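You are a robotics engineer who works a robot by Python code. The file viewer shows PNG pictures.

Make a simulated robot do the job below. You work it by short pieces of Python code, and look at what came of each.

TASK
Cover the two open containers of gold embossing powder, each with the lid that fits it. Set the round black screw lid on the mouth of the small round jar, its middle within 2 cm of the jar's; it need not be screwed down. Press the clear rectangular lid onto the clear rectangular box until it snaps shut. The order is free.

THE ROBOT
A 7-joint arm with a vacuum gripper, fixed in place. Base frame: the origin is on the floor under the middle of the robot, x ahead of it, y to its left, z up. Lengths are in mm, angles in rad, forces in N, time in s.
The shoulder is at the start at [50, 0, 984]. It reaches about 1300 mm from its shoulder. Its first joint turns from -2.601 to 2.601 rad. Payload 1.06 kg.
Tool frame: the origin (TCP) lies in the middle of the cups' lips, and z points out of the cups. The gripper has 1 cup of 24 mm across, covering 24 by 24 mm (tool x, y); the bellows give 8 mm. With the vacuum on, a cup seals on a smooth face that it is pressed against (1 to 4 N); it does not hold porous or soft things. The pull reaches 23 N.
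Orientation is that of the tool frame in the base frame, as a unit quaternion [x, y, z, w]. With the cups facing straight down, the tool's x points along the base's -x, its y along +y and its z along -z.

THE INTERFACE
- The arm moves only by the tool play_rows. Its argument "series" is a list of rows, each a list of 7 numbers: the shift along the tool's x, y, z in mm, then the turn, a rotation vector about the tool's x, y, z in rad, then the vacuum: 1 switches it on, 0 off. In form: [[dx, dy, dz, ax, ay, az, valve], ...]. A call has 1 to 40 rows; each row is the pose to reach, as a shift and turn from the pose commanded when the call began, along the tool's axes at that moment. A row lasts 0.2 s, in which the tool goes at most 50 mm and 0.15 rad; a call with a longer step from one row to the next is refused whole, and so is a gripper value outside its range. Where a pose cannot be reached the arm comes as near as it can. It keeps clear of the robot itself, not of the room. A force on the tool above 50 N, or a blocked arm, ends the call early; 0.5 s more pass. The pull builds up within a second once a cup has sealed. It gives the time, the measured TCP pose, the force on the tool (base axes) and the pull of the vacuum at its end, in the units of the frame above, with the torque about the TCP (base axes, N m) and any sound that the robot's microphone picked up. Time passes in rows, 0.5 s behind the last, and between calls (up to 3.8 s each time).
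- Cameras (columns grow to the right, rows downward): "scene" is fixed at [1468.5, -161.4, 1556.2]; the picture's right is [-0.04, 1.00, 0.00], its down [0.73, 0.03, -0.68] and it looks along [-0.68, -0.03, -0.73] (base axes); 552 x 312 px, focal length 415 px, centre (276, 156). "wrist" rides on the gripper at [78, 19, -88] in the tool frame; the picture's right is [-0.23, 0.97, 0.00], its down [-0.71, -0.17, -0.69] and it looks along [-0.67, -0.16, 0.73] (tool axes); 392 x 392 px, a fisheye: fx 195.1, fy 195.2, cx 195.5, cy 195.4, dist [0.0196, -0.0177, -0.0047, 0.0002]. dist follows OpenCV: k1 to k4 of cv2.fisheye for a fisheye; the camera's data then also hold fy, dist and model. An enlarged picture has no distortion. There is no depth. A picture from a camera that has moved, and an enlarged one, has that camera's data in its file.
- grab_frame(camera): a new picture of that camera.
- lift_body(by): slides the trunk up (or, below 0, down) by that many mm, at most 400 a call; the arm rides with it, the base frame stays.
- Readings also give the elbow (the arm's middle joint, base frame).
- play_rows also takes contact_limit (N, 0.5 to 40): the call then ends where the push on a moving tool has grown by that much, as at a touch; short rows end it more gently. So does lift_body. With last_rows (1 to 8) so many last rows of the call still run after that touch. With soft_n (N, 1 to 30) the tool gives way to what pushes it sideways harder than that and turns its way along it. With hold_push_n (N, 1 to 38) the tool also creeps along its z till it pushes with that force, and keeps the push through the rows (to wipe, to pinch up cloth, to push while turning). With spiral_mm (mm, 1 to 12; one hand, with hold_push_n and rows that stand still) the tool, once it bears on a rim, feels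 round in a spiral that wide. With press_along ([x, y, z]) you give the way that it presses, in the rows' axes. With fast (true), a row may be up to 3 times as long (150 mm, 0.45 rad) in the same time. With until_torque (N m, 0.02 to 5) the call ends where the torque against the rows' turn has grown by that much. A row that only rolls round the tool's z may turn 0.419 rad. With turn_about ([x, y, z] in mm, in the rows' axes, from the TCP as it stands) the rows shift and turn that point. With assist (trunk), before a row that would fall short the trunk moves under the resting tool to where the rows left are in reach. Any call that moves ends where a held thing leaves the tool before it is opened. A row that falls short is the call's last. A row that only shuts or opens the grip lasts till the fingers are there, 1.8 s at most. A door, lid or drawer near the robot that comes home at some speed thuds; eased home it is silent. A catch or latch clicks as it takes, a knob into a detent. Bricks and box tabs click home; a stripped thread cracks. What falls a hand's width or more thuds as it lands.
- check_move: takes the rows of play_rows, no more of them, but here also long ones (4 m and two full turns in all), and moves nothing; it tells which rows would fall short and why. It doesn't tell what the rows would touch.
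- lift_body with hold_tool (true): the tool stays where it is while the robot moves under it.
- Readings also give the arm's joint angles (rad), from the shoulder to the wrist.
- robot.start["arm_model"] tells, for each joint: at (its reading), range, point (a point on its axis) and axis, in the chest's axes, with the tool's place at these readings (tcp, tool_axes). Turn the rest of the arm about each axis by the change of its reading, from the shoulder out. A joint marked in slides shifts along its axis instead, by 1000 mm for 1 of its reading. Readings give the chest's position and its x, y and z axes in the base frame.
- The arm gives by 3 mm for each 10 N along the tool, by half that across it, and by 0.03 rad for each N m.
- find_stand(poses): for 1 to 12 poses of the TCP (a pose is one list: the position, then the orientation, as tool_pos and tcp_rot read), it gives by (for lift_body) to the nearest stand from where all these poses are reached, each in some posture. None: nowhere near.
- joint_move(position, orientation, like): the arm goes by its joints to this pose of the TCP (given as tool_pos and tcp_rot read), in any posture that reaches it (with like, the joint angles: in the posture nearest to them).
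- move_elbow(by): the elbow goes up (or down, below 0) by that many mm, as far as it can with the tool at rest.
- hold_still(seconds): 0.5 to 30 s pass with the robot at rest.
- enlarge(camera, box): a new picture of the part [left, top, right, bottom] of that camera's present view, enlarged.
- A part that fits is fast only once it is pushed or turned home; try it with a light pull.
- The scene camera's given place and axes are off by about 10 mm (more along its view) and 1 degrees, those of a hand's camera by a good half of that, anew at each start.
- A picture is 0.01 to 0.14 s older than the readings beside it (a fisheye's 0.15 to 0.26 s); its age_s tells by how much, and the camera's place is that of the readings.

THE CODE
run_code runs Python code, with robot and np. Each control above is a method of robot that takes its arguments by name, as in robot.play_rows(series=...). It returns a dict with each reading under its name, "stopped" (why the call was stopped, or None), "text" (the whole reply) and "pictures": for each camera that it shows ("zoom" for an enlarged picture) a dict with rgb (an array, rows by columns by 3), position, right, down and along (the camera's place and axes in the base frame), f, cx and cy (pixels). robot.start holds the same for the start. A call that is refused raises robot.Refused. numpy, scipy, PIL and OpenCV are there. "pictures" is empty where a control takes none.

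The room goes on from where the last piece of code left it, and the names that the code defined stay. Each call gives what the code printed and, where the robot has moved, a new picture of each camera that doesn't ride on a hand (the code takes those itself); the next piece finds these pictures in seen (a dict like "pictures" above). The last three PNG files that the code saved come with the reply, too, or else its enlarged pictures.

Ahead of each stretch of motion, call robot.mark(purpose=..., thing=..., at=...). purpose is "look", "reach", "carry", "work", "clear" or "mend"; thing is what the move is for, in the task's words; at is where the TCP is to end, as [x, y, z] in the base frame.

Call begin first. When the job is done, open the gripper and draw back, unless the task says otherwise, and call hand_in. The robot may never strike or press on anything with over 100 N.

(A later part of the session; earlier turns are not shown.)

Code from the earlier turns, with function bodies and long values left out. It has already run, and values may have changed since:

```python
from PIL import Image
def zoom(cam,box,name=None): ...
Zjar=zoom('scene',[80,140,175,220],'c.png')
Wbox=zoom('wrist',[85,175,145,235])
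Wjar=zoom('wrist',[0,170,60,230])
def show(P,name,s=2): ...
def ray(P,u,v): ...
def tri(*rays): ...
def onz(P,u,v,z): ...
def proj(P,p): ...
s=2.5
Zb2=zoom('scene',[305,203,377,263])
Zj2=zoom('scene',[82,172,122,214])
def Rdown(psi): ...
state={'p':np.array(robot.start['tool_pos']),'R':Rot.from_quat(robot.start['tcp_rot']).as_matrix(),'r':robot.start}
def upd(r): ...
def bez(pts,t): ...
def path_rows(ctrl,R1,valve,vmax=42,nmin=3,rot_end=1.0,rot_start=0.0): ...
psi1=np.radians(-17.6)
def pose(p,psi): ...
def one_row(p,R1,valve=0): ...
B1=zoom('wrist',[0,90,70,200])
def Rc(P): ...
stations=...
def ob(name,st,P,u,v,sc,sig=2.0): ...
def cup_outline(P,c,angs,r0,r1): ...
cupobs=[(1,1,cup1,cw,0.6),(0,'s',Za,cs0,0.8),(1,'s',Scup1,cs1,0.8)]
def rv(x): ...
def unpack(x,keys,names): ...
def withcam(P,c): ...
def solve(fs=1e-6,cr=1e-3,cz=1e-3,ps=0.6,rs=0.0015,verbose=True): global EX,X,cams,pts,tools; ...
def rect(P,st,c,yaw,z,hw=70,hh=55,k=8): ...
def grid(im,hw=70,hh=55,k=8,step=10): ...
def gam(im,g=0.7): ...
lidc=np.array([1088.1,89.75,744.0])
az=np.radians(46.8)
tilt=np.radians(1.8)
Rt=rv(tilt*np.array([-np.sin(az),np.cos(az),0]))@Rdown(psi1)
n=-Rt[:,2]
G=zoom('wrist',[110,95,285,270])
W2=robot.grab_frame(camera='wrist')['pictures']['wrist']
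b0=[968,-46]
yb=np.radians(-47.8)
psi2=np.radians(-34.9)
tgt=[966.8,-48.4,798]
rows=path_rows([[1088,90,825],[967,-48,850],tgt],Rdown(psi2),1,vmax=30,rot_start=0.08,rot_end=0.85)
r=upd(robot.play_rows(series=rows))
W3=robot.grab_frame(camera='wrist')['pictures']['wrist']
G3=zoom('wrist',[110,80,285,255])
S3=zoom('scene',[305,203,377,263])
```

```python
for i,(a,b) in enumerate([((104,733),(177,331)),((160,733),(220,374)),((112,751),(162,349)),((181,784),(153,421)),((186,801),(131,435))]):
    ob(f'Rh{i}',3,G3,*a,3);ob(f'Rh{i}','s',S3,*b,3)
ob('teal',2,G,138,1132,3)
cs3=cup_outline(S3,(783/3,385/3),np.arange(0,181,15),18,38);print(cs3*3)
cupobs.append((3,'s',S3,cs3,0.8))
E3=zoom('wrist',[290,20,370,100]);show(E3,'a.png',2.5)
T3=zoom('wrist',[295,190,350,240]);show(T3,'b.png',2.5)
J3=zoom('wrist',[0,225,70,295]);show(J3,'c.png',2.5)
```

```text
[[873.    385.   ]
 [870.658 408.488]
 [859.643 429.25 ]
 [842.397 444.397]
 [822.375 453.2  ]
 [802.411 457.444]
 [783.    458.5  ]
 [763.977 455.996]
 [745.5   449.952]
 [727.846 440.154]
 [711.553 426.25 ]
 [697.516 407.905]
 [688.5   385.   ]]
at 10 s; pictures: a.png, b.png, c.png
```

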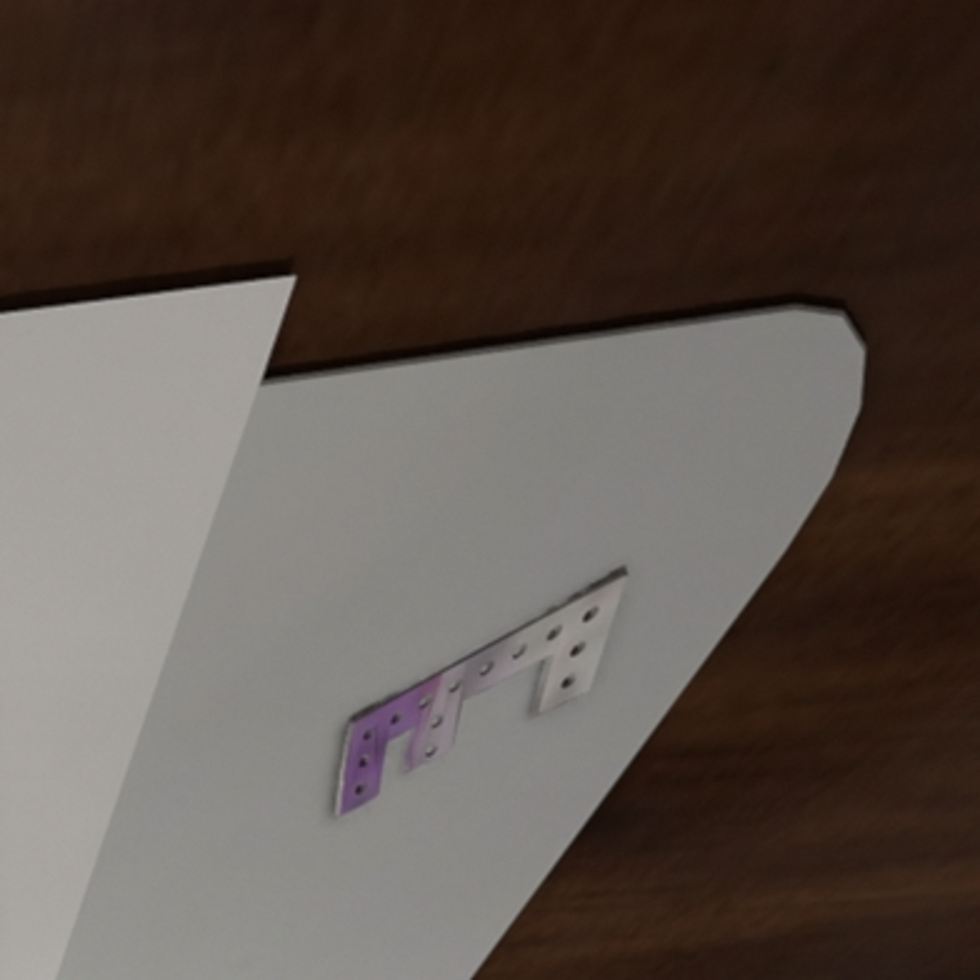

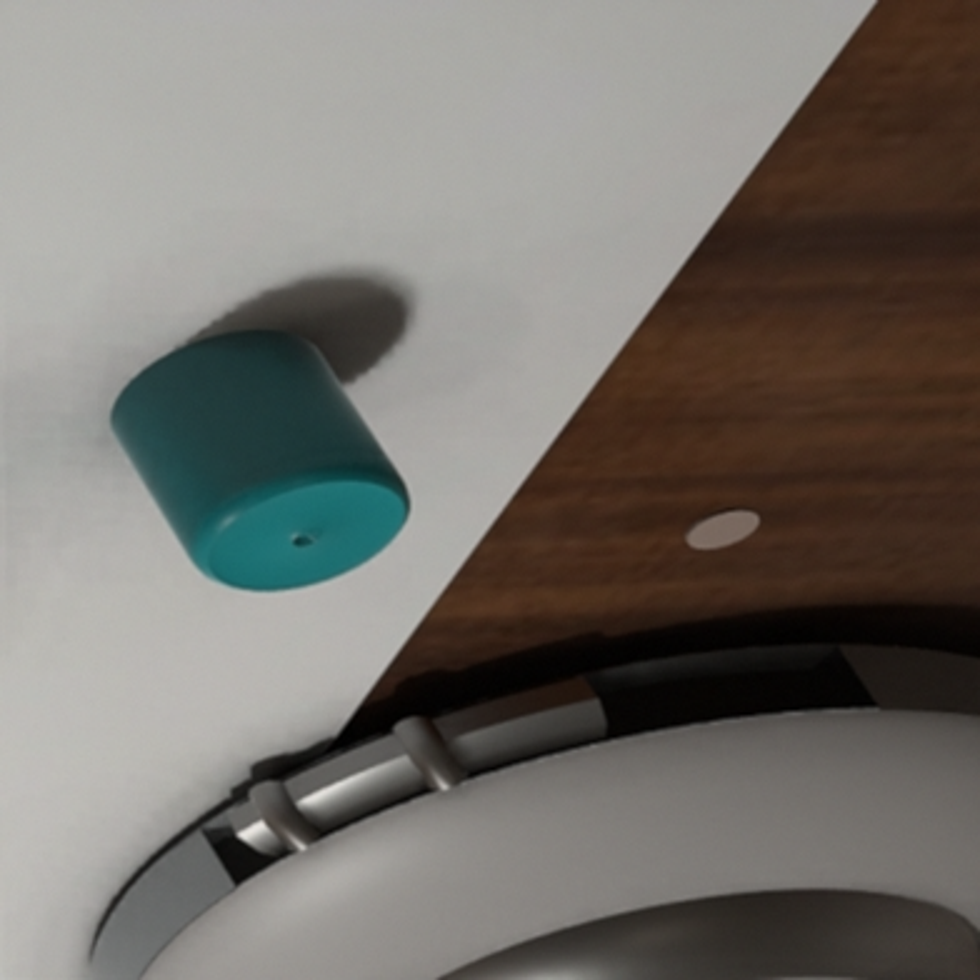

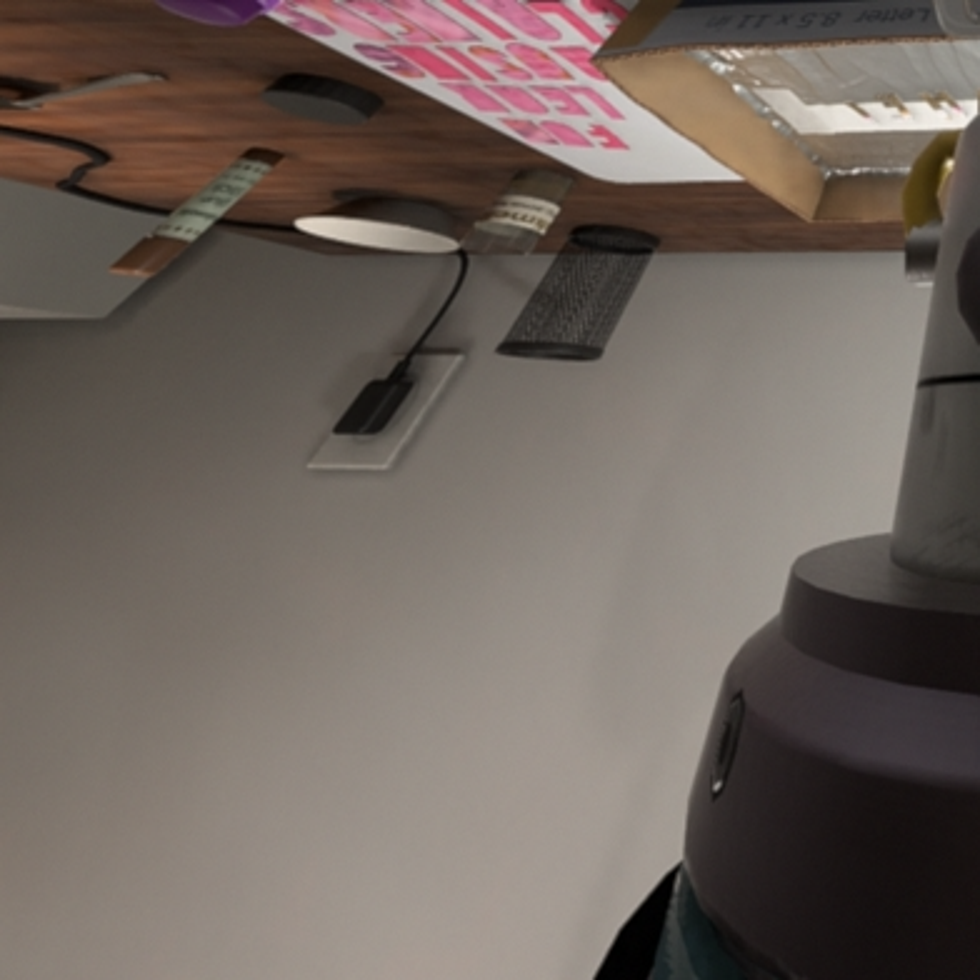

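```python
ob('paper',3,E3,297,275,2.5)
for i,a in enumerate([(367,736),(360,790),(590,613),(568,682)]): ob(f'E{i}',3,E3,*a,2.5)
ob('teal',3,T3,302,540,2.5);ob('dot',3,T3,722,529,2.5);ob('F',3,J3,629,149,2.5)
cs3=np.array([(873,388),(868,408),(857,427),(840,442),(821,450),(802,454),(783,455),(764,453),(746,448),(729,438),(713,425),(700,407),(692,385)])/3
cupobs[-1]=(3,'s',S3,cs3,0.8)
solve(cr=0.5,cz=0.7)
bc=[966.8,-48.4];yb=np.radians(-48.5)
Image.fromarray(np.vstack([grid(gam(rect(G3,3,bc,yb,781,hh=50,hw=75)),hh=50,hw=75),grid(rect(Zb2,'s',bc,yb,781,hh=50,hw=75),hh=50,hw=75)])).save('a.png')
Image.fromarray(grid(gam(rect(G3,3,bc,yb,799)))).save('b.png')
Image.fromarray(grid(rect(S3,'s',bc,yb,799))).save('c.png')
```

```text
cost 25.18748544438704 239 [12.0, 23.7, 17.1, 0.1] 
wrist [ 5.947  0.172 -1.1    0.004 -0.009 -0.006] [0.284 0.227 0.731 0.002 0.002 0.003] 
scene [ 2.013 11.085  4.528 -0.003 -0.014 -0.004] [2.383 2.924 2.567 0.003 0.003 0.002] 
ex [-0.    -0.     0.613  0.034] [0.    0.    0.047 0.692]
0 [-0.008  0.215 -0.025  0.001 -0.001  0.001] [ 706.868  280.069 1057.774]
1 [-0.587 -0.42   0.341  0.     0.001 -0.   ] [1089.675   94.354  811.118]
2 [ 0.059  0.092 -0.095  0.     0.     0.   ] [1087.268   89.796  746.139]
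3 [ 0.512  0.068 -0.223 -0.001  0.    -0.001] [966.224 -48.489 798.17 ]
big Rh2 3 [ 1.625 -0.376]
[array([-0.405,  0.283,  0.945, -0.579, -1.117, -0.343, -0.335]), array([-0.272,  0.287,  1.645,  1.028, -0.285, -0.961, -0.845, -0.619]), array([ 0.359, -0.101, -0.089, -0.04 , -0.453, -0.594, -0.406, -0.034,
        0.355, -0.066, -0.083, -0.432, -0.684])]
{'pink0': array([1189.9,  317.6,  737.9]), 'dot': array([1189.3,   15.4,  738.3]), 'paper': array([939.7, 100. , 741.1]), 'E0': array([996.4,  95.9, 741.8]), 'F': array([ 916. , -485.4,  741.9]), 'R1': array([ 932.8, -120.3,  742.1]), 'rib1': array([1033.7,   93.6,  744.9]), 'rib4': array([1058.8,  134.8,  743.5])}
at 10 s; pictures: a.png, b.png, c.png
```

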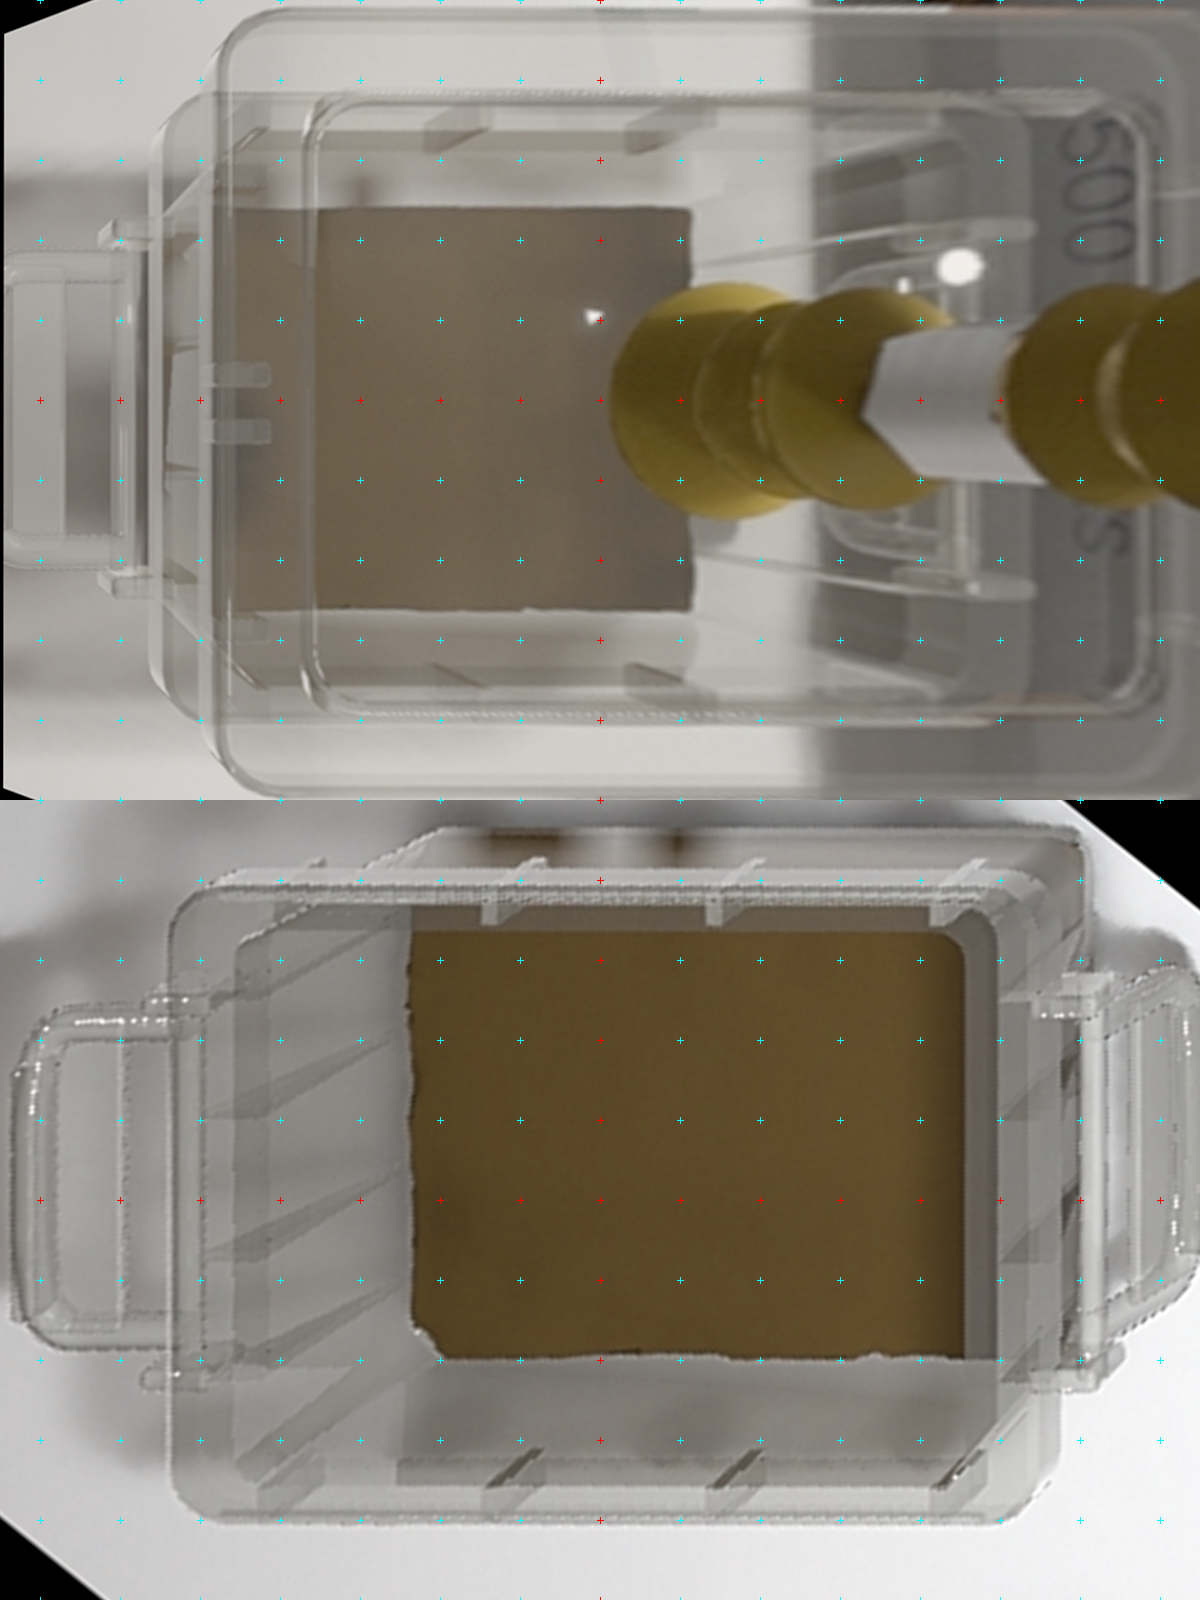

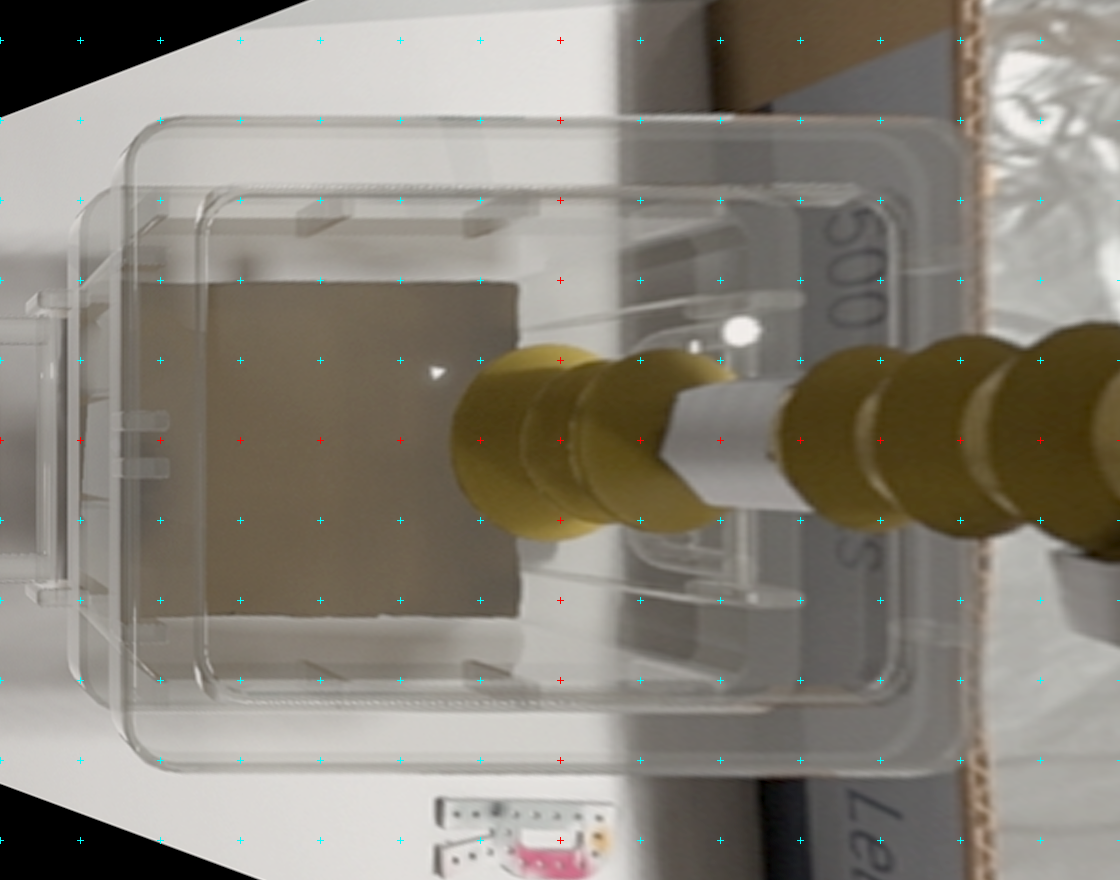

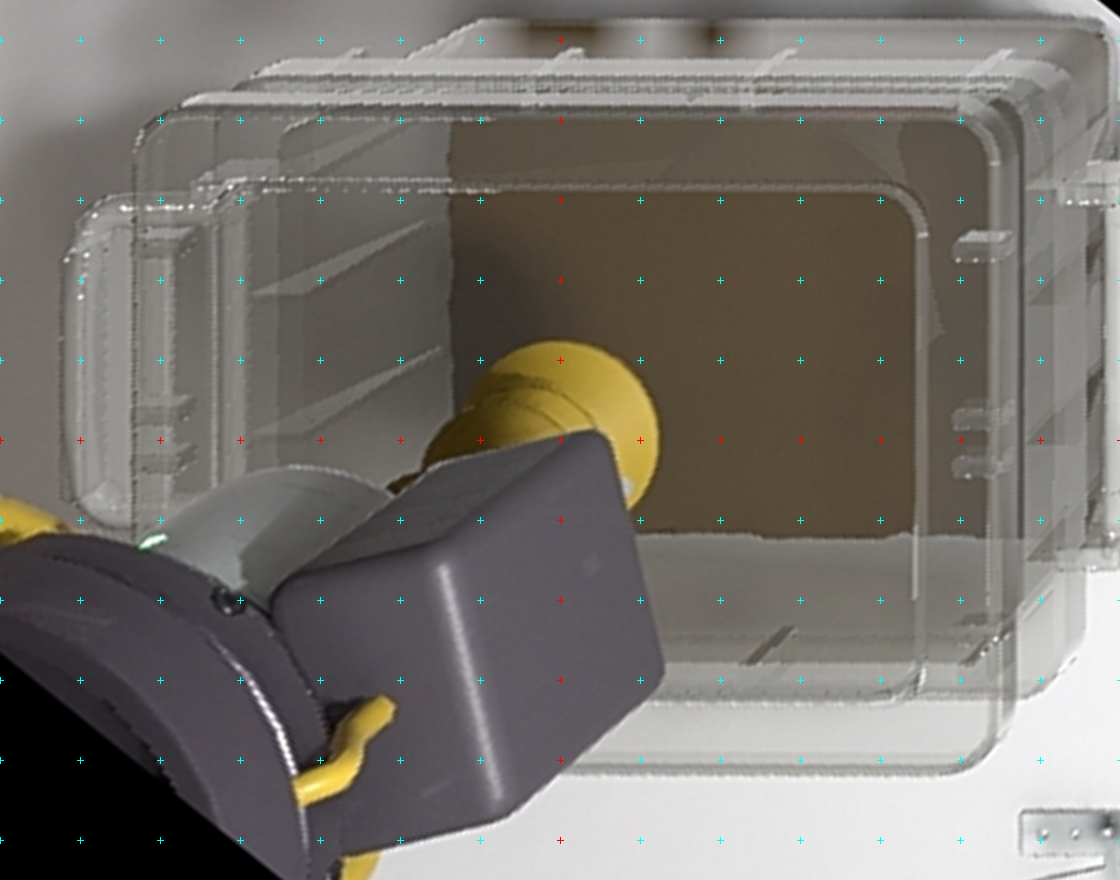

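```python
a=np.array([np.cos(yb),np.sin(yb),0]);b=np.array([-np.sin(yb),np.cos(yb),0])
R2=Rdown(psi2);d=R2.T@(-0.2*a-0.4*b)
zs=[3,7,10,12]+list(np.arange(13.5,28,1.2))
rows=[[float(d[0]*min(1,z/7)),float(d[1]*min(1,z/7)),float(z),0,0,0,1] for z in zs]
robot.mark(purpose='work',thing='clear rectangular lid',at=[966,-48.6,781])
r=upd(robot.play_rows(series=rows,contact_limit=20));print(r['text'])
G4=zoom('wrist',[110,80,285,255]);show(G4,'a.png',3)
S4=zoom('scene',[305,203,377,263]);show(S4,'b.png',3)
```

```text
clock: 13.7
tool_pos: [966.4, -47.8, 779.5]
tcp_rot: [0.3, 0.954, 0.0, 0.001]
force: [-0.2, 0.0, -0.3]
moment: [-0.05, -0.01, -0.04]
pull: 23.1
joint angles: [0.052, 1.557, 0.223, 0.213, 0.0, -1.557, 0.557]
elbow: [862.6, -41.4, 970.8]
joints allow a turn about the tool's z of: [2.443, -3.491]
trunk travel left (down, up): [-479.0, 231.0]
chest position: [-0.7, -1.5, 983.9]
chest axes: [[1.0, 0.0, 0.0004], [0.0, 1.0, -0.0001], [-0.0004, 0.0001, 1.0]]
heard: snap
stopped in row 16: the force on the tool changed by as much as was asked; the commanded pose now lies on the row's line, as far along as the tool got
at 14 s; pictures: scene, a.png, b.png
```

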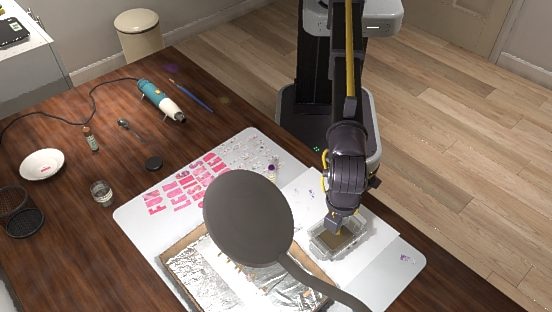

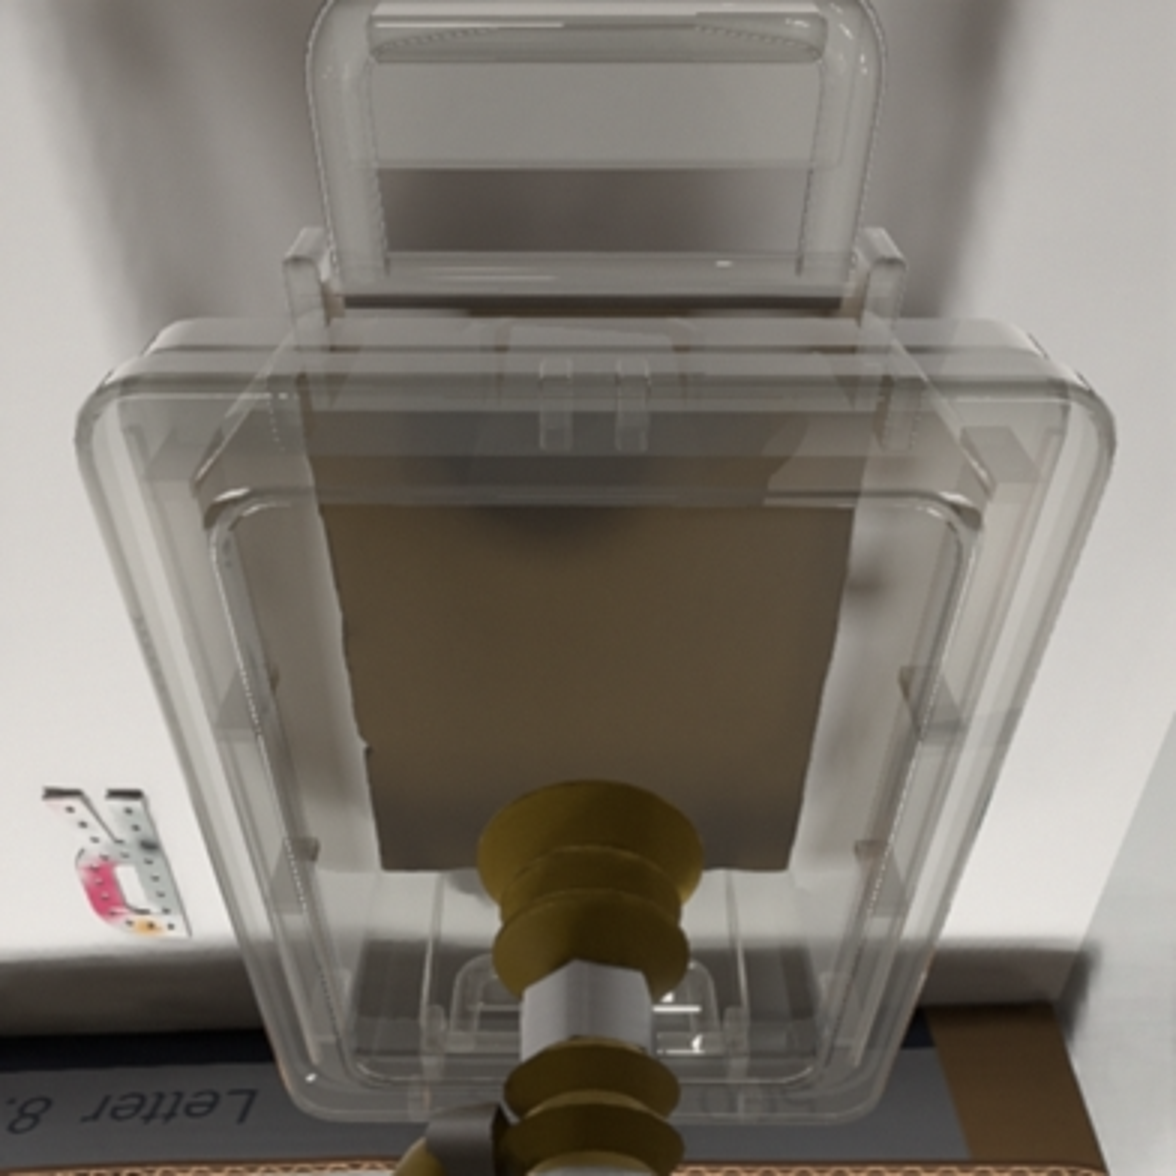

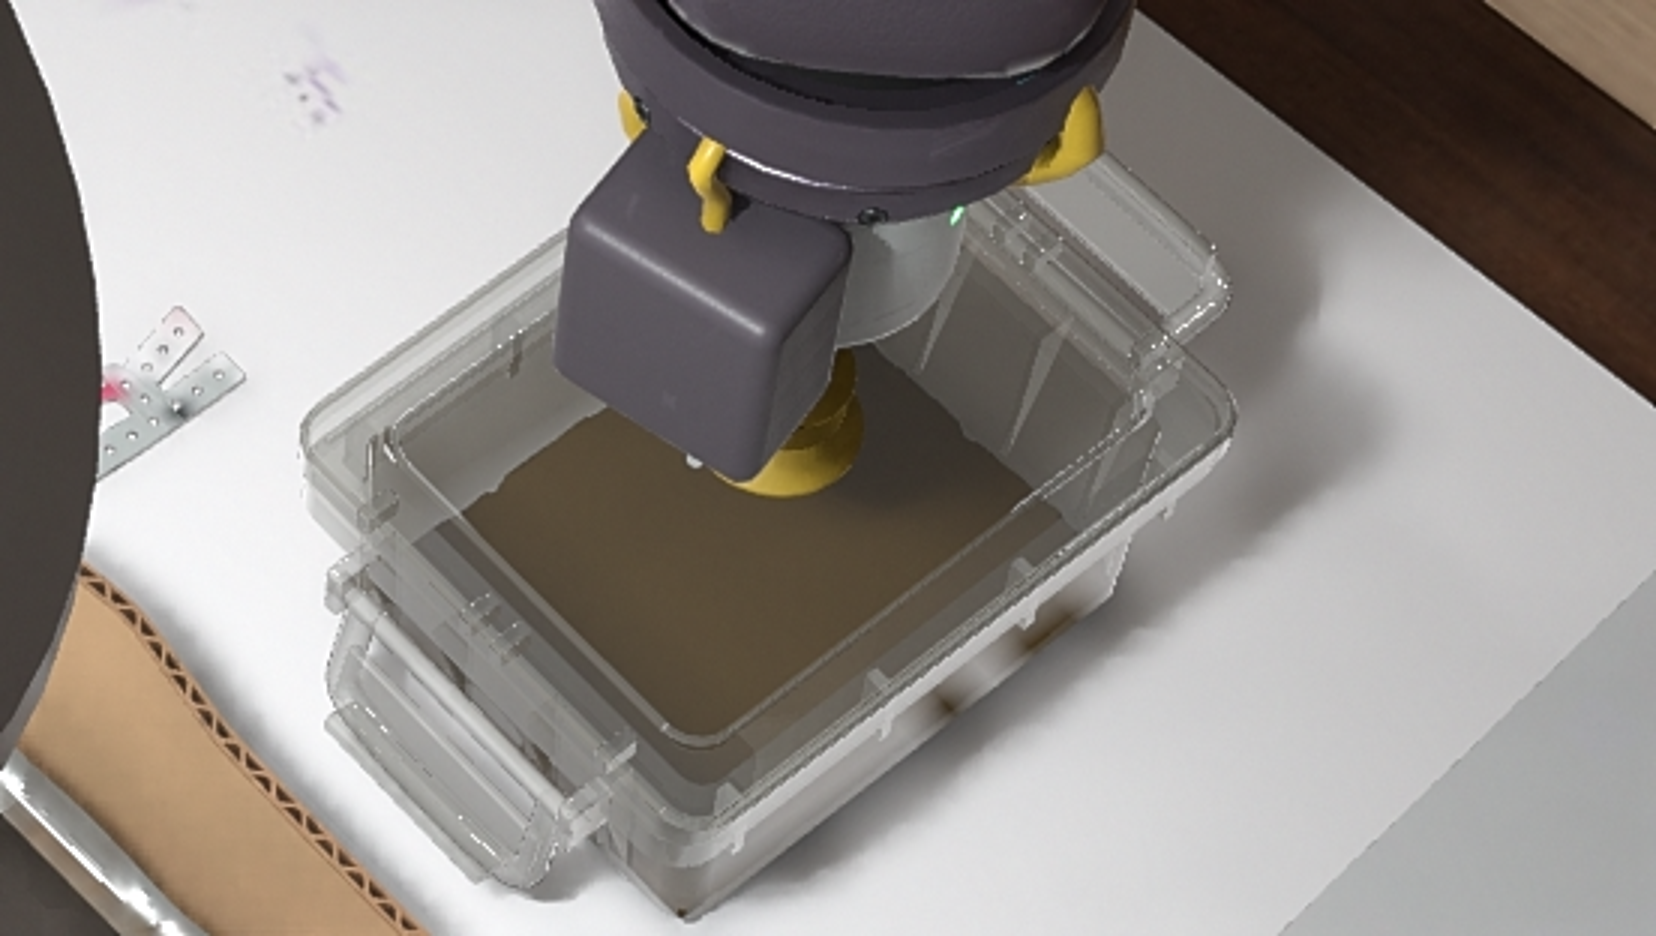

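```python
W4=robot.grab_frame(camera='wrist')['pictures']['wrist']
stations[4]=dict(P=W4,p=state['p'],R=state['R'])
for i,a_ in enumerate([(70,809),(129,810),(80,825),(153,861),(159,877)]): ob(f'Rh{i}',4,G4,*a_,3)
solve(cr=0.5,cz=0.7,verbose=False)
N4=zoom('wrist',[105,95,175,165]);show(N4,'a.png',3)
S4b=zoom('scene',[318,235,368,263]);show(S4b,'b.png',3)
Image.fromarray(np.vstack([grid(gam(rect(G4,4,bc,yb,787,hh=50,hw=75)),hh=50,hw=75),grid(rect(S4,'s',bc,yb,787,hh=50,hw=75),hh=50,hw=75)])).save('c.png')
```

```text
cost 26.241247538983814 255 [12.4, 25.3, 17.2, 0.1] 
wrist [ 5.956  0.162 -1.092  0.004 -0.009 -0.007] [0.28  0.223 0.731 0.002 0.002 0.003] 
scene [ 2.303 11.395  4.41  -0.003 -0.015 -0.004] [2.337 2.787 2.529 0.003 0.003 0.002] 
ex [-0.    -0.     0.613  0.03 ] [0.    0.    0.047 0.692]
0 [ 0.007  0.171 -0.056  0.001 -0.001  0.001] [ 706.883  280.025 1057.743]
1 [-0.498 -0.366  0.344  0.     0.001 -0.   ] [1089.763   94.408  811.121]
2 [ 0.116  0.121 -0.07   0.     0.     0.   ] [1087.326   89.825  746.164]
3 [ 0.695  0.081 -0.157 -0.001  0.    -0.001] [966.407 -48.475 798.236]
4 [-0.277 -0.046 -0.06  -0.     0.    -0.   ] [965.73  -48.101 779.727]
{'pink0': array([1189.9,  317.7,  737.8]), 'dot': array([1189.3,   15.6,  738.3]), 'paper': array([939.8, 100. , 741.1]), 'E0': array([996.4,  95.9, 741.8]), 'F': array([ 916.4, -485.4,  742. ]), 'R1': array([ 933. , -120.3,  742.2]), 'rib1': array([1033.7,   93.6,  744.9]), 'rib4': array([1058.8,  134.8,  743.5])}
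at 14 s; pictures: a.png, b.png, c.png
```

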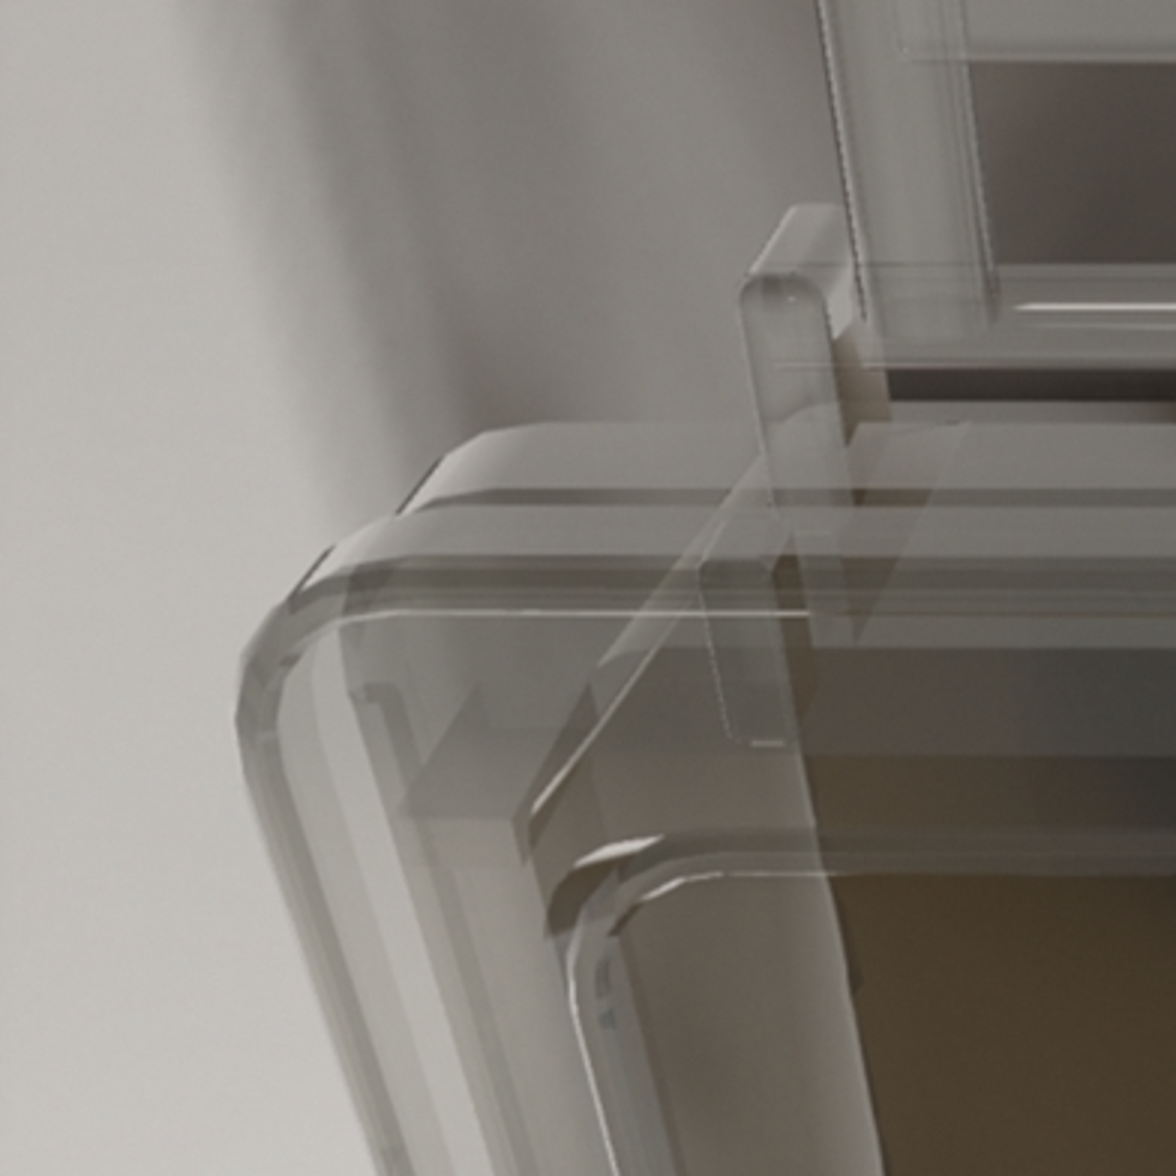

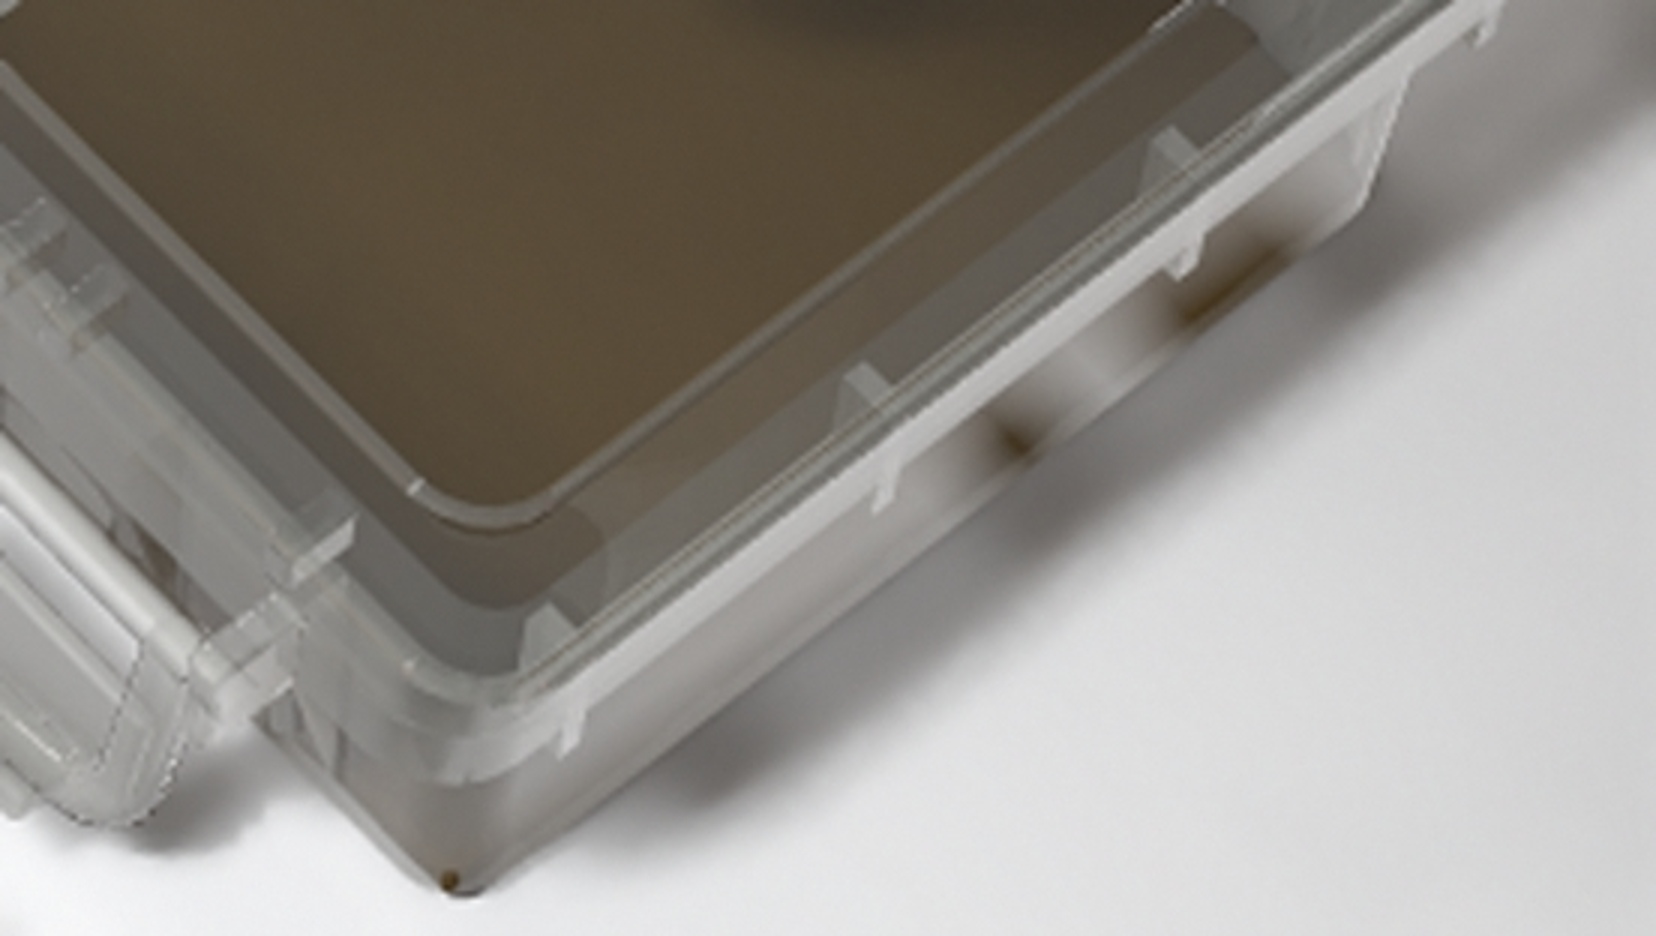

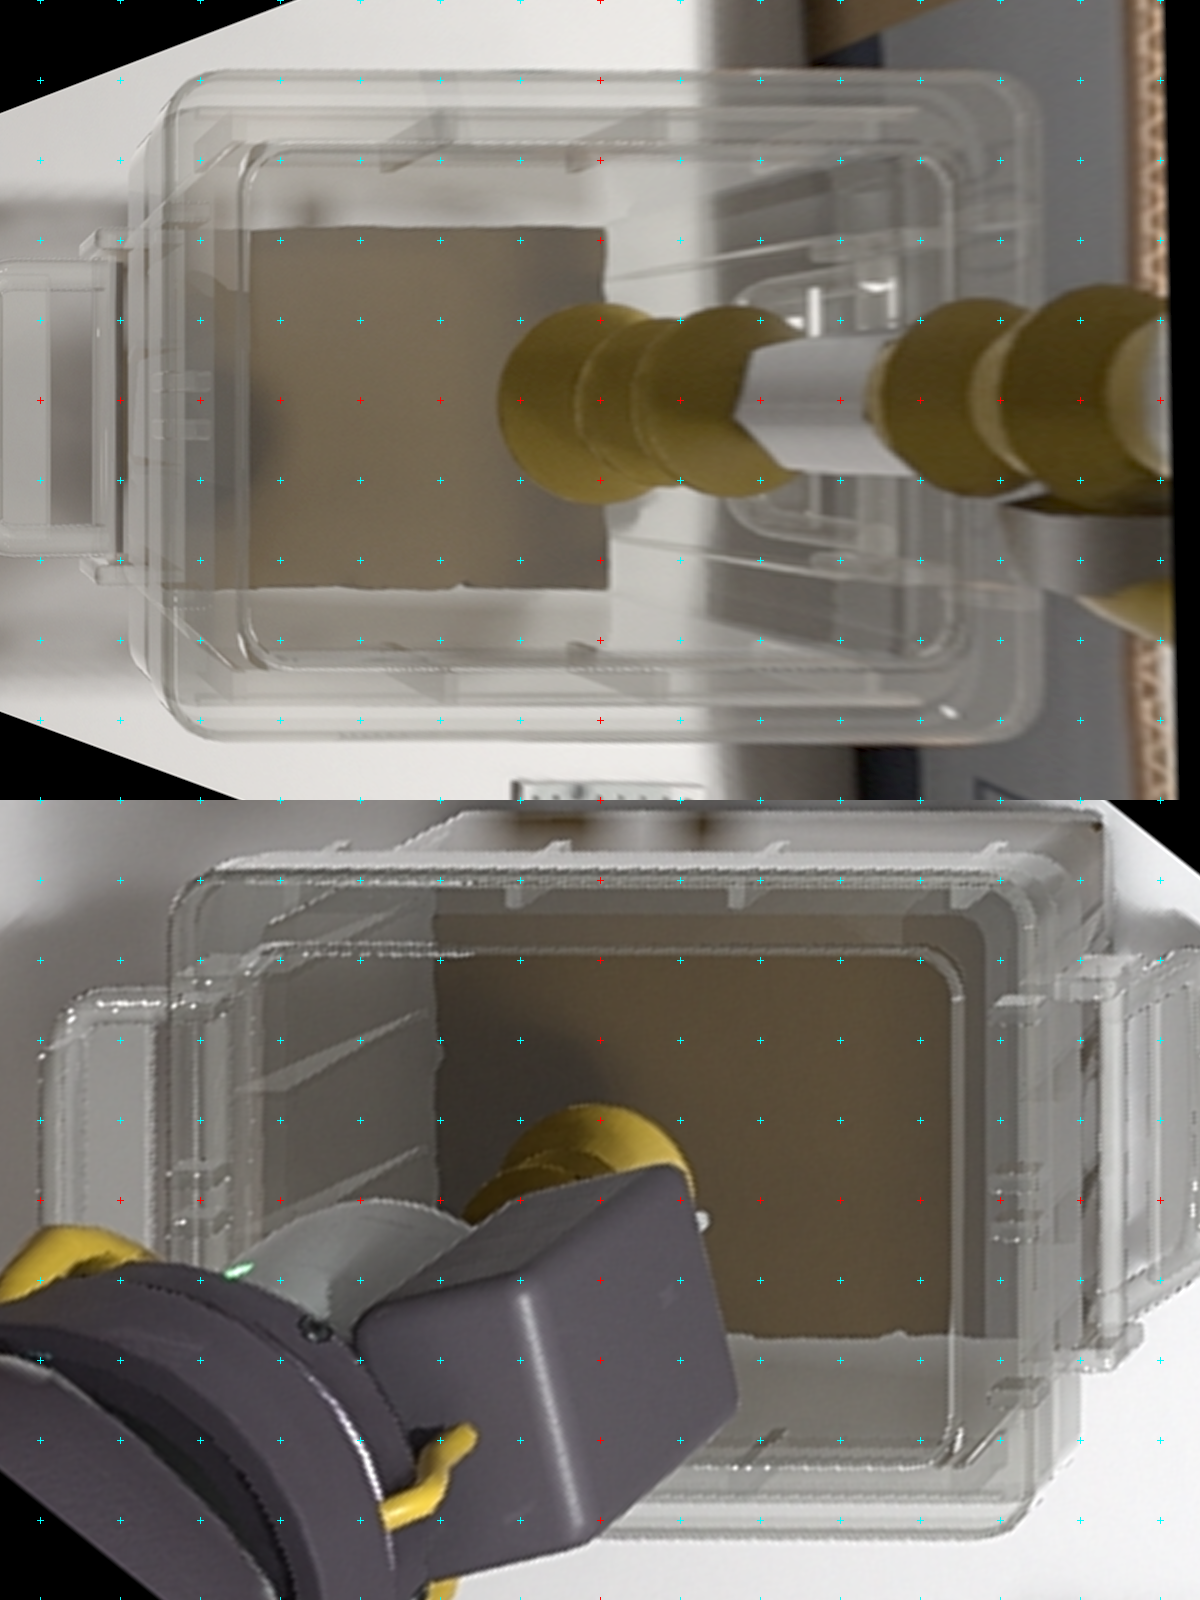

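```python
robot.mark(purpose='work',thing='clear rectangular lid',at=[966,-48.3,790])
r=upd(robot.play_rows(series=[[0,0,-z,0,0,0,1] for z in (1.5,4,7,9.5,10.5)]));print(r['text'])
G5=zoom('wrist',[110,80,285,255]);show(G5,'a.png',3)
S5=zoom('scene',[305,203,377,263]);show(S5,'b.png',3)
```

```text
clock: 15.8
tool_pos: [966.5, -49.1, 789.0]
tcp_rot: [0.3, 0.954, 0.0, 0.001]
force: [0.4, 0.1, -0.6]
moment: [-0.03, 0.03, -0.03]
pull: 23.2
joint angles: [0.052, 1.569, 0.223, 0.213, 0.0, -1.567, 0.557]
elbow: [863.6, -42.8, 983.5]
joints allow a turn about the tool's z of: [2.443, -3.491]
trunk travel left (down, up): [-479.0, 231.0]
chest position: [-0.3, -1.6, 984.0]
chest axes: [[1.0, 0.0, 0.0], [0.0, 1.0, 0.0], [0.0, 0.0, 1.0]]
at 16 s; pictures: scene, a.png, b.png
```

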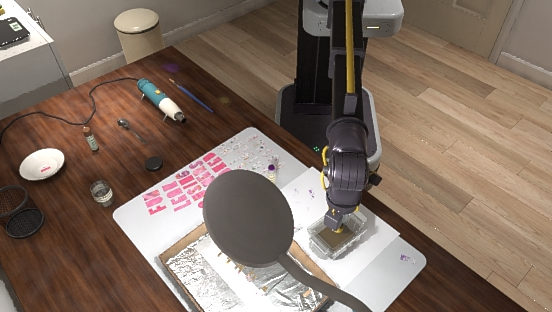

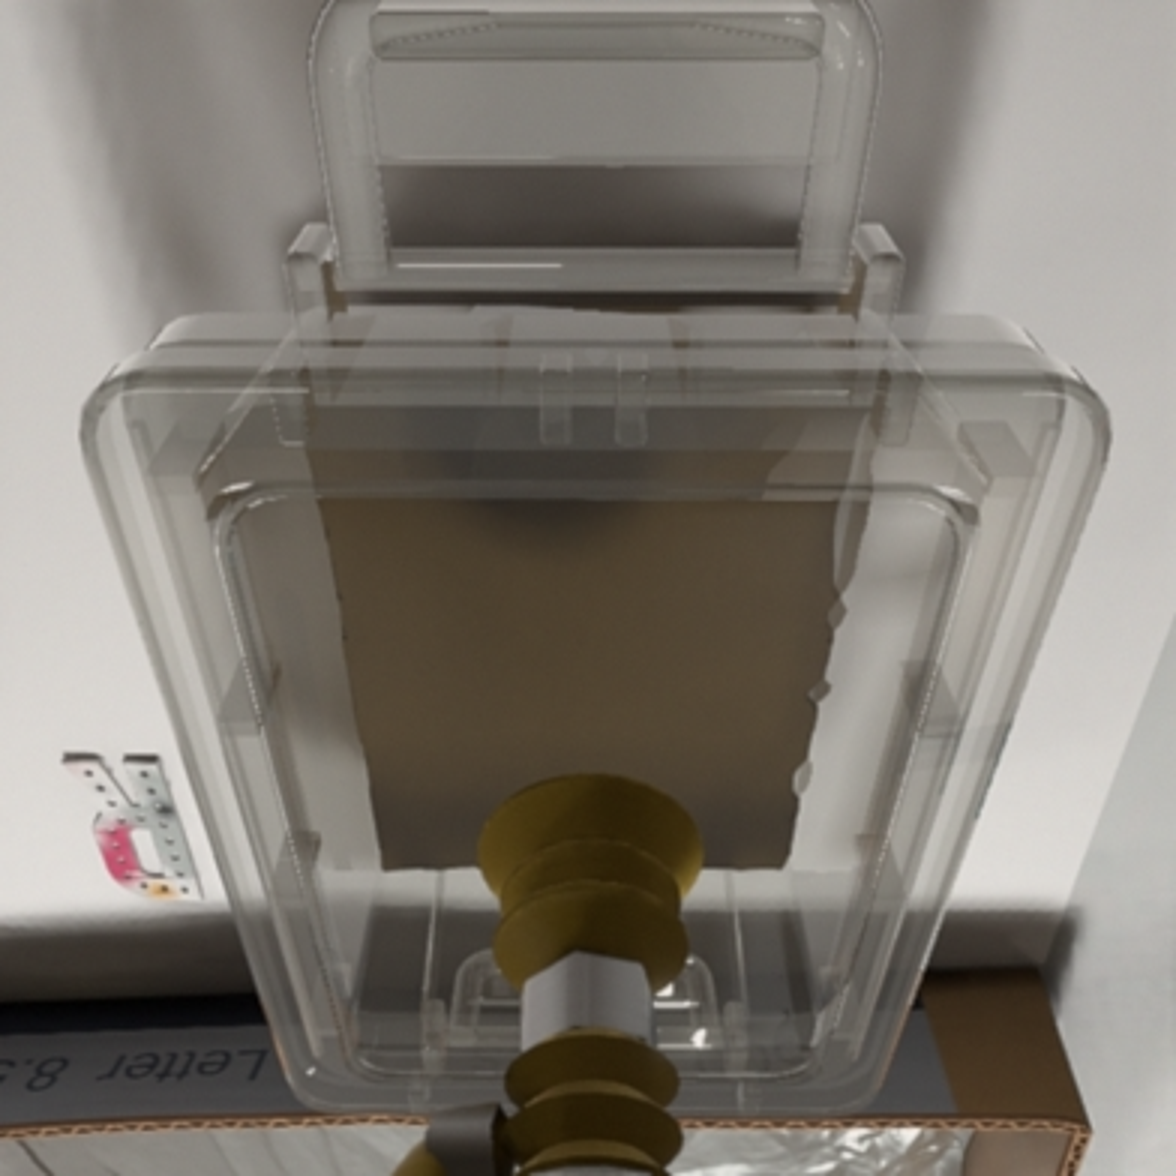

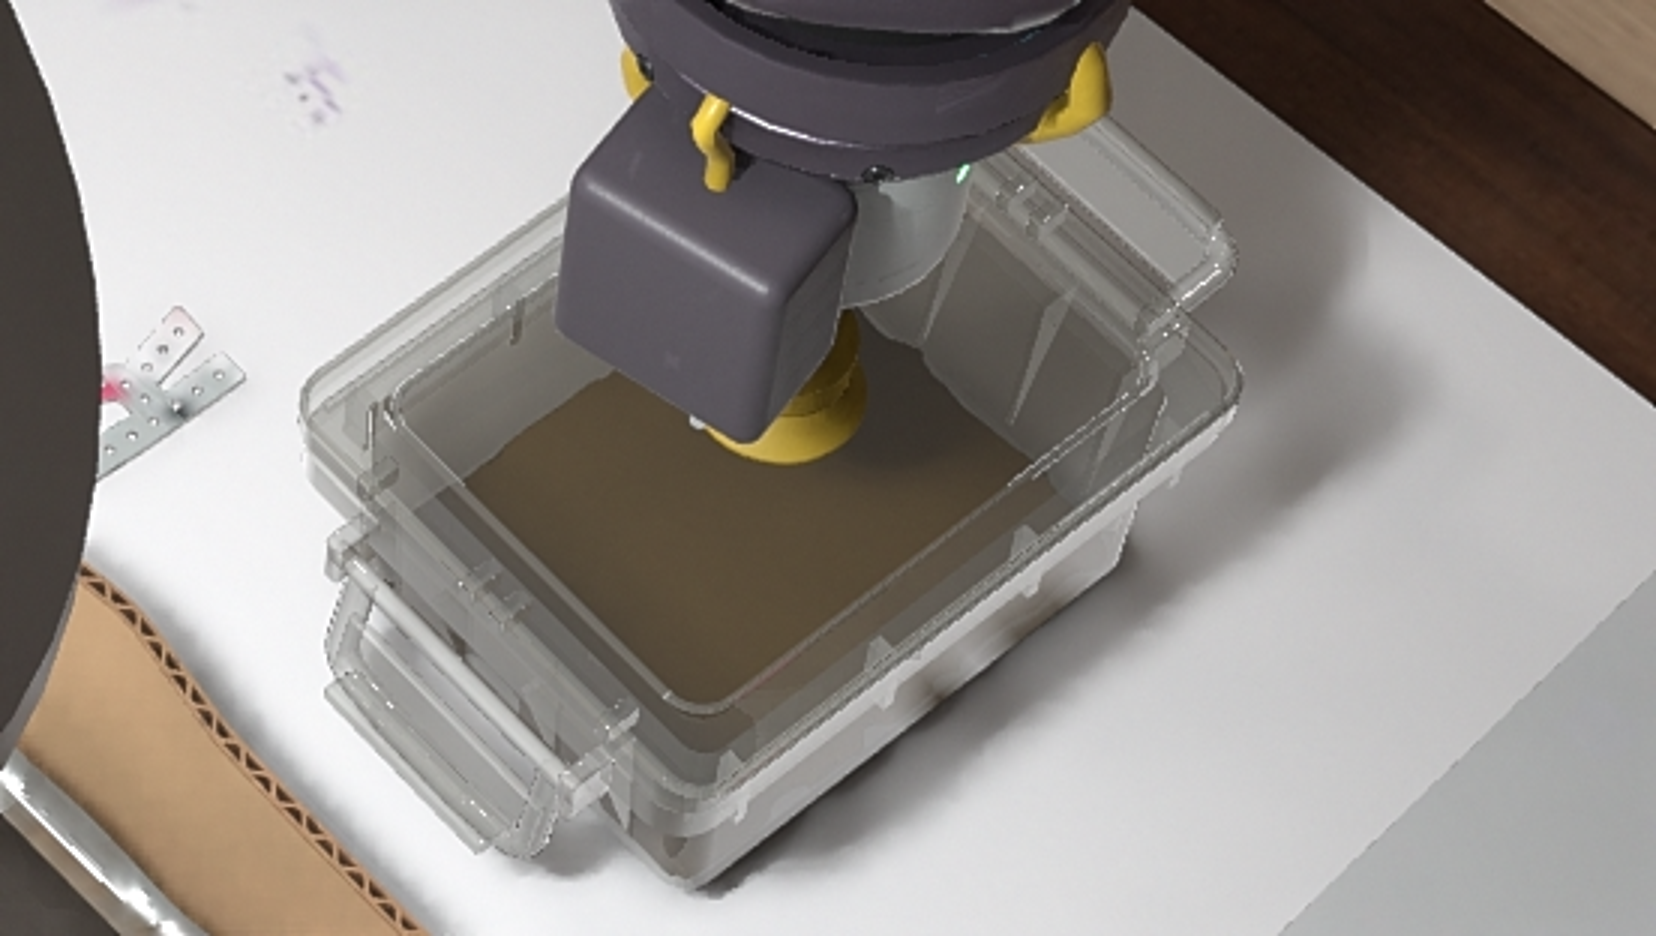

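```python
Zk=zoom('scene',[130,148,180,178])
k0=[760,-512];j0=[879,-603]
def cray(P,st,u,v): return ray(withcam(P,cams[st]),u,v)
kp=tri(cray(Zjar,'s',378,88),cray(Wjar,0,170/s,342/s),cray(J3,3,316/s,107/s));print(kp)
jp=tri(cray(Zj2,'s',765/3,338/3),cray(Wjar,0,247/s,630/s));print(jp)
kp=kp[0];jp=jp[0]
kw=dict(hw=40,hh=40)
Image.fromarray(np.hstack([grid(gam(rect(P,st,kp,0,kp[2],**kw),0.5),**kw) for P,st in ((Zk,'s'),(Wjar,0))])).save('a.png')
Image.fromarray(np.hstack([grid(gam(rect(P,st,jp,0,jp[2],**kw),0.6),**kw) for P,st in ((Zj2,'s'),(Wjar,0))])).save('b.png')
show(Zk,'c.png',2)
```

```text
(array([ 756.444, -516.664,  750.58 ]), [0.1523585081431086, 0.530825865521366, 0.452194936186987])
(array([ 876.335, -607.694,  791.535]), [0.046226437517421864, 0.046226437517359754])
at 16 s; pictures: a.png, b.png, c.png
```

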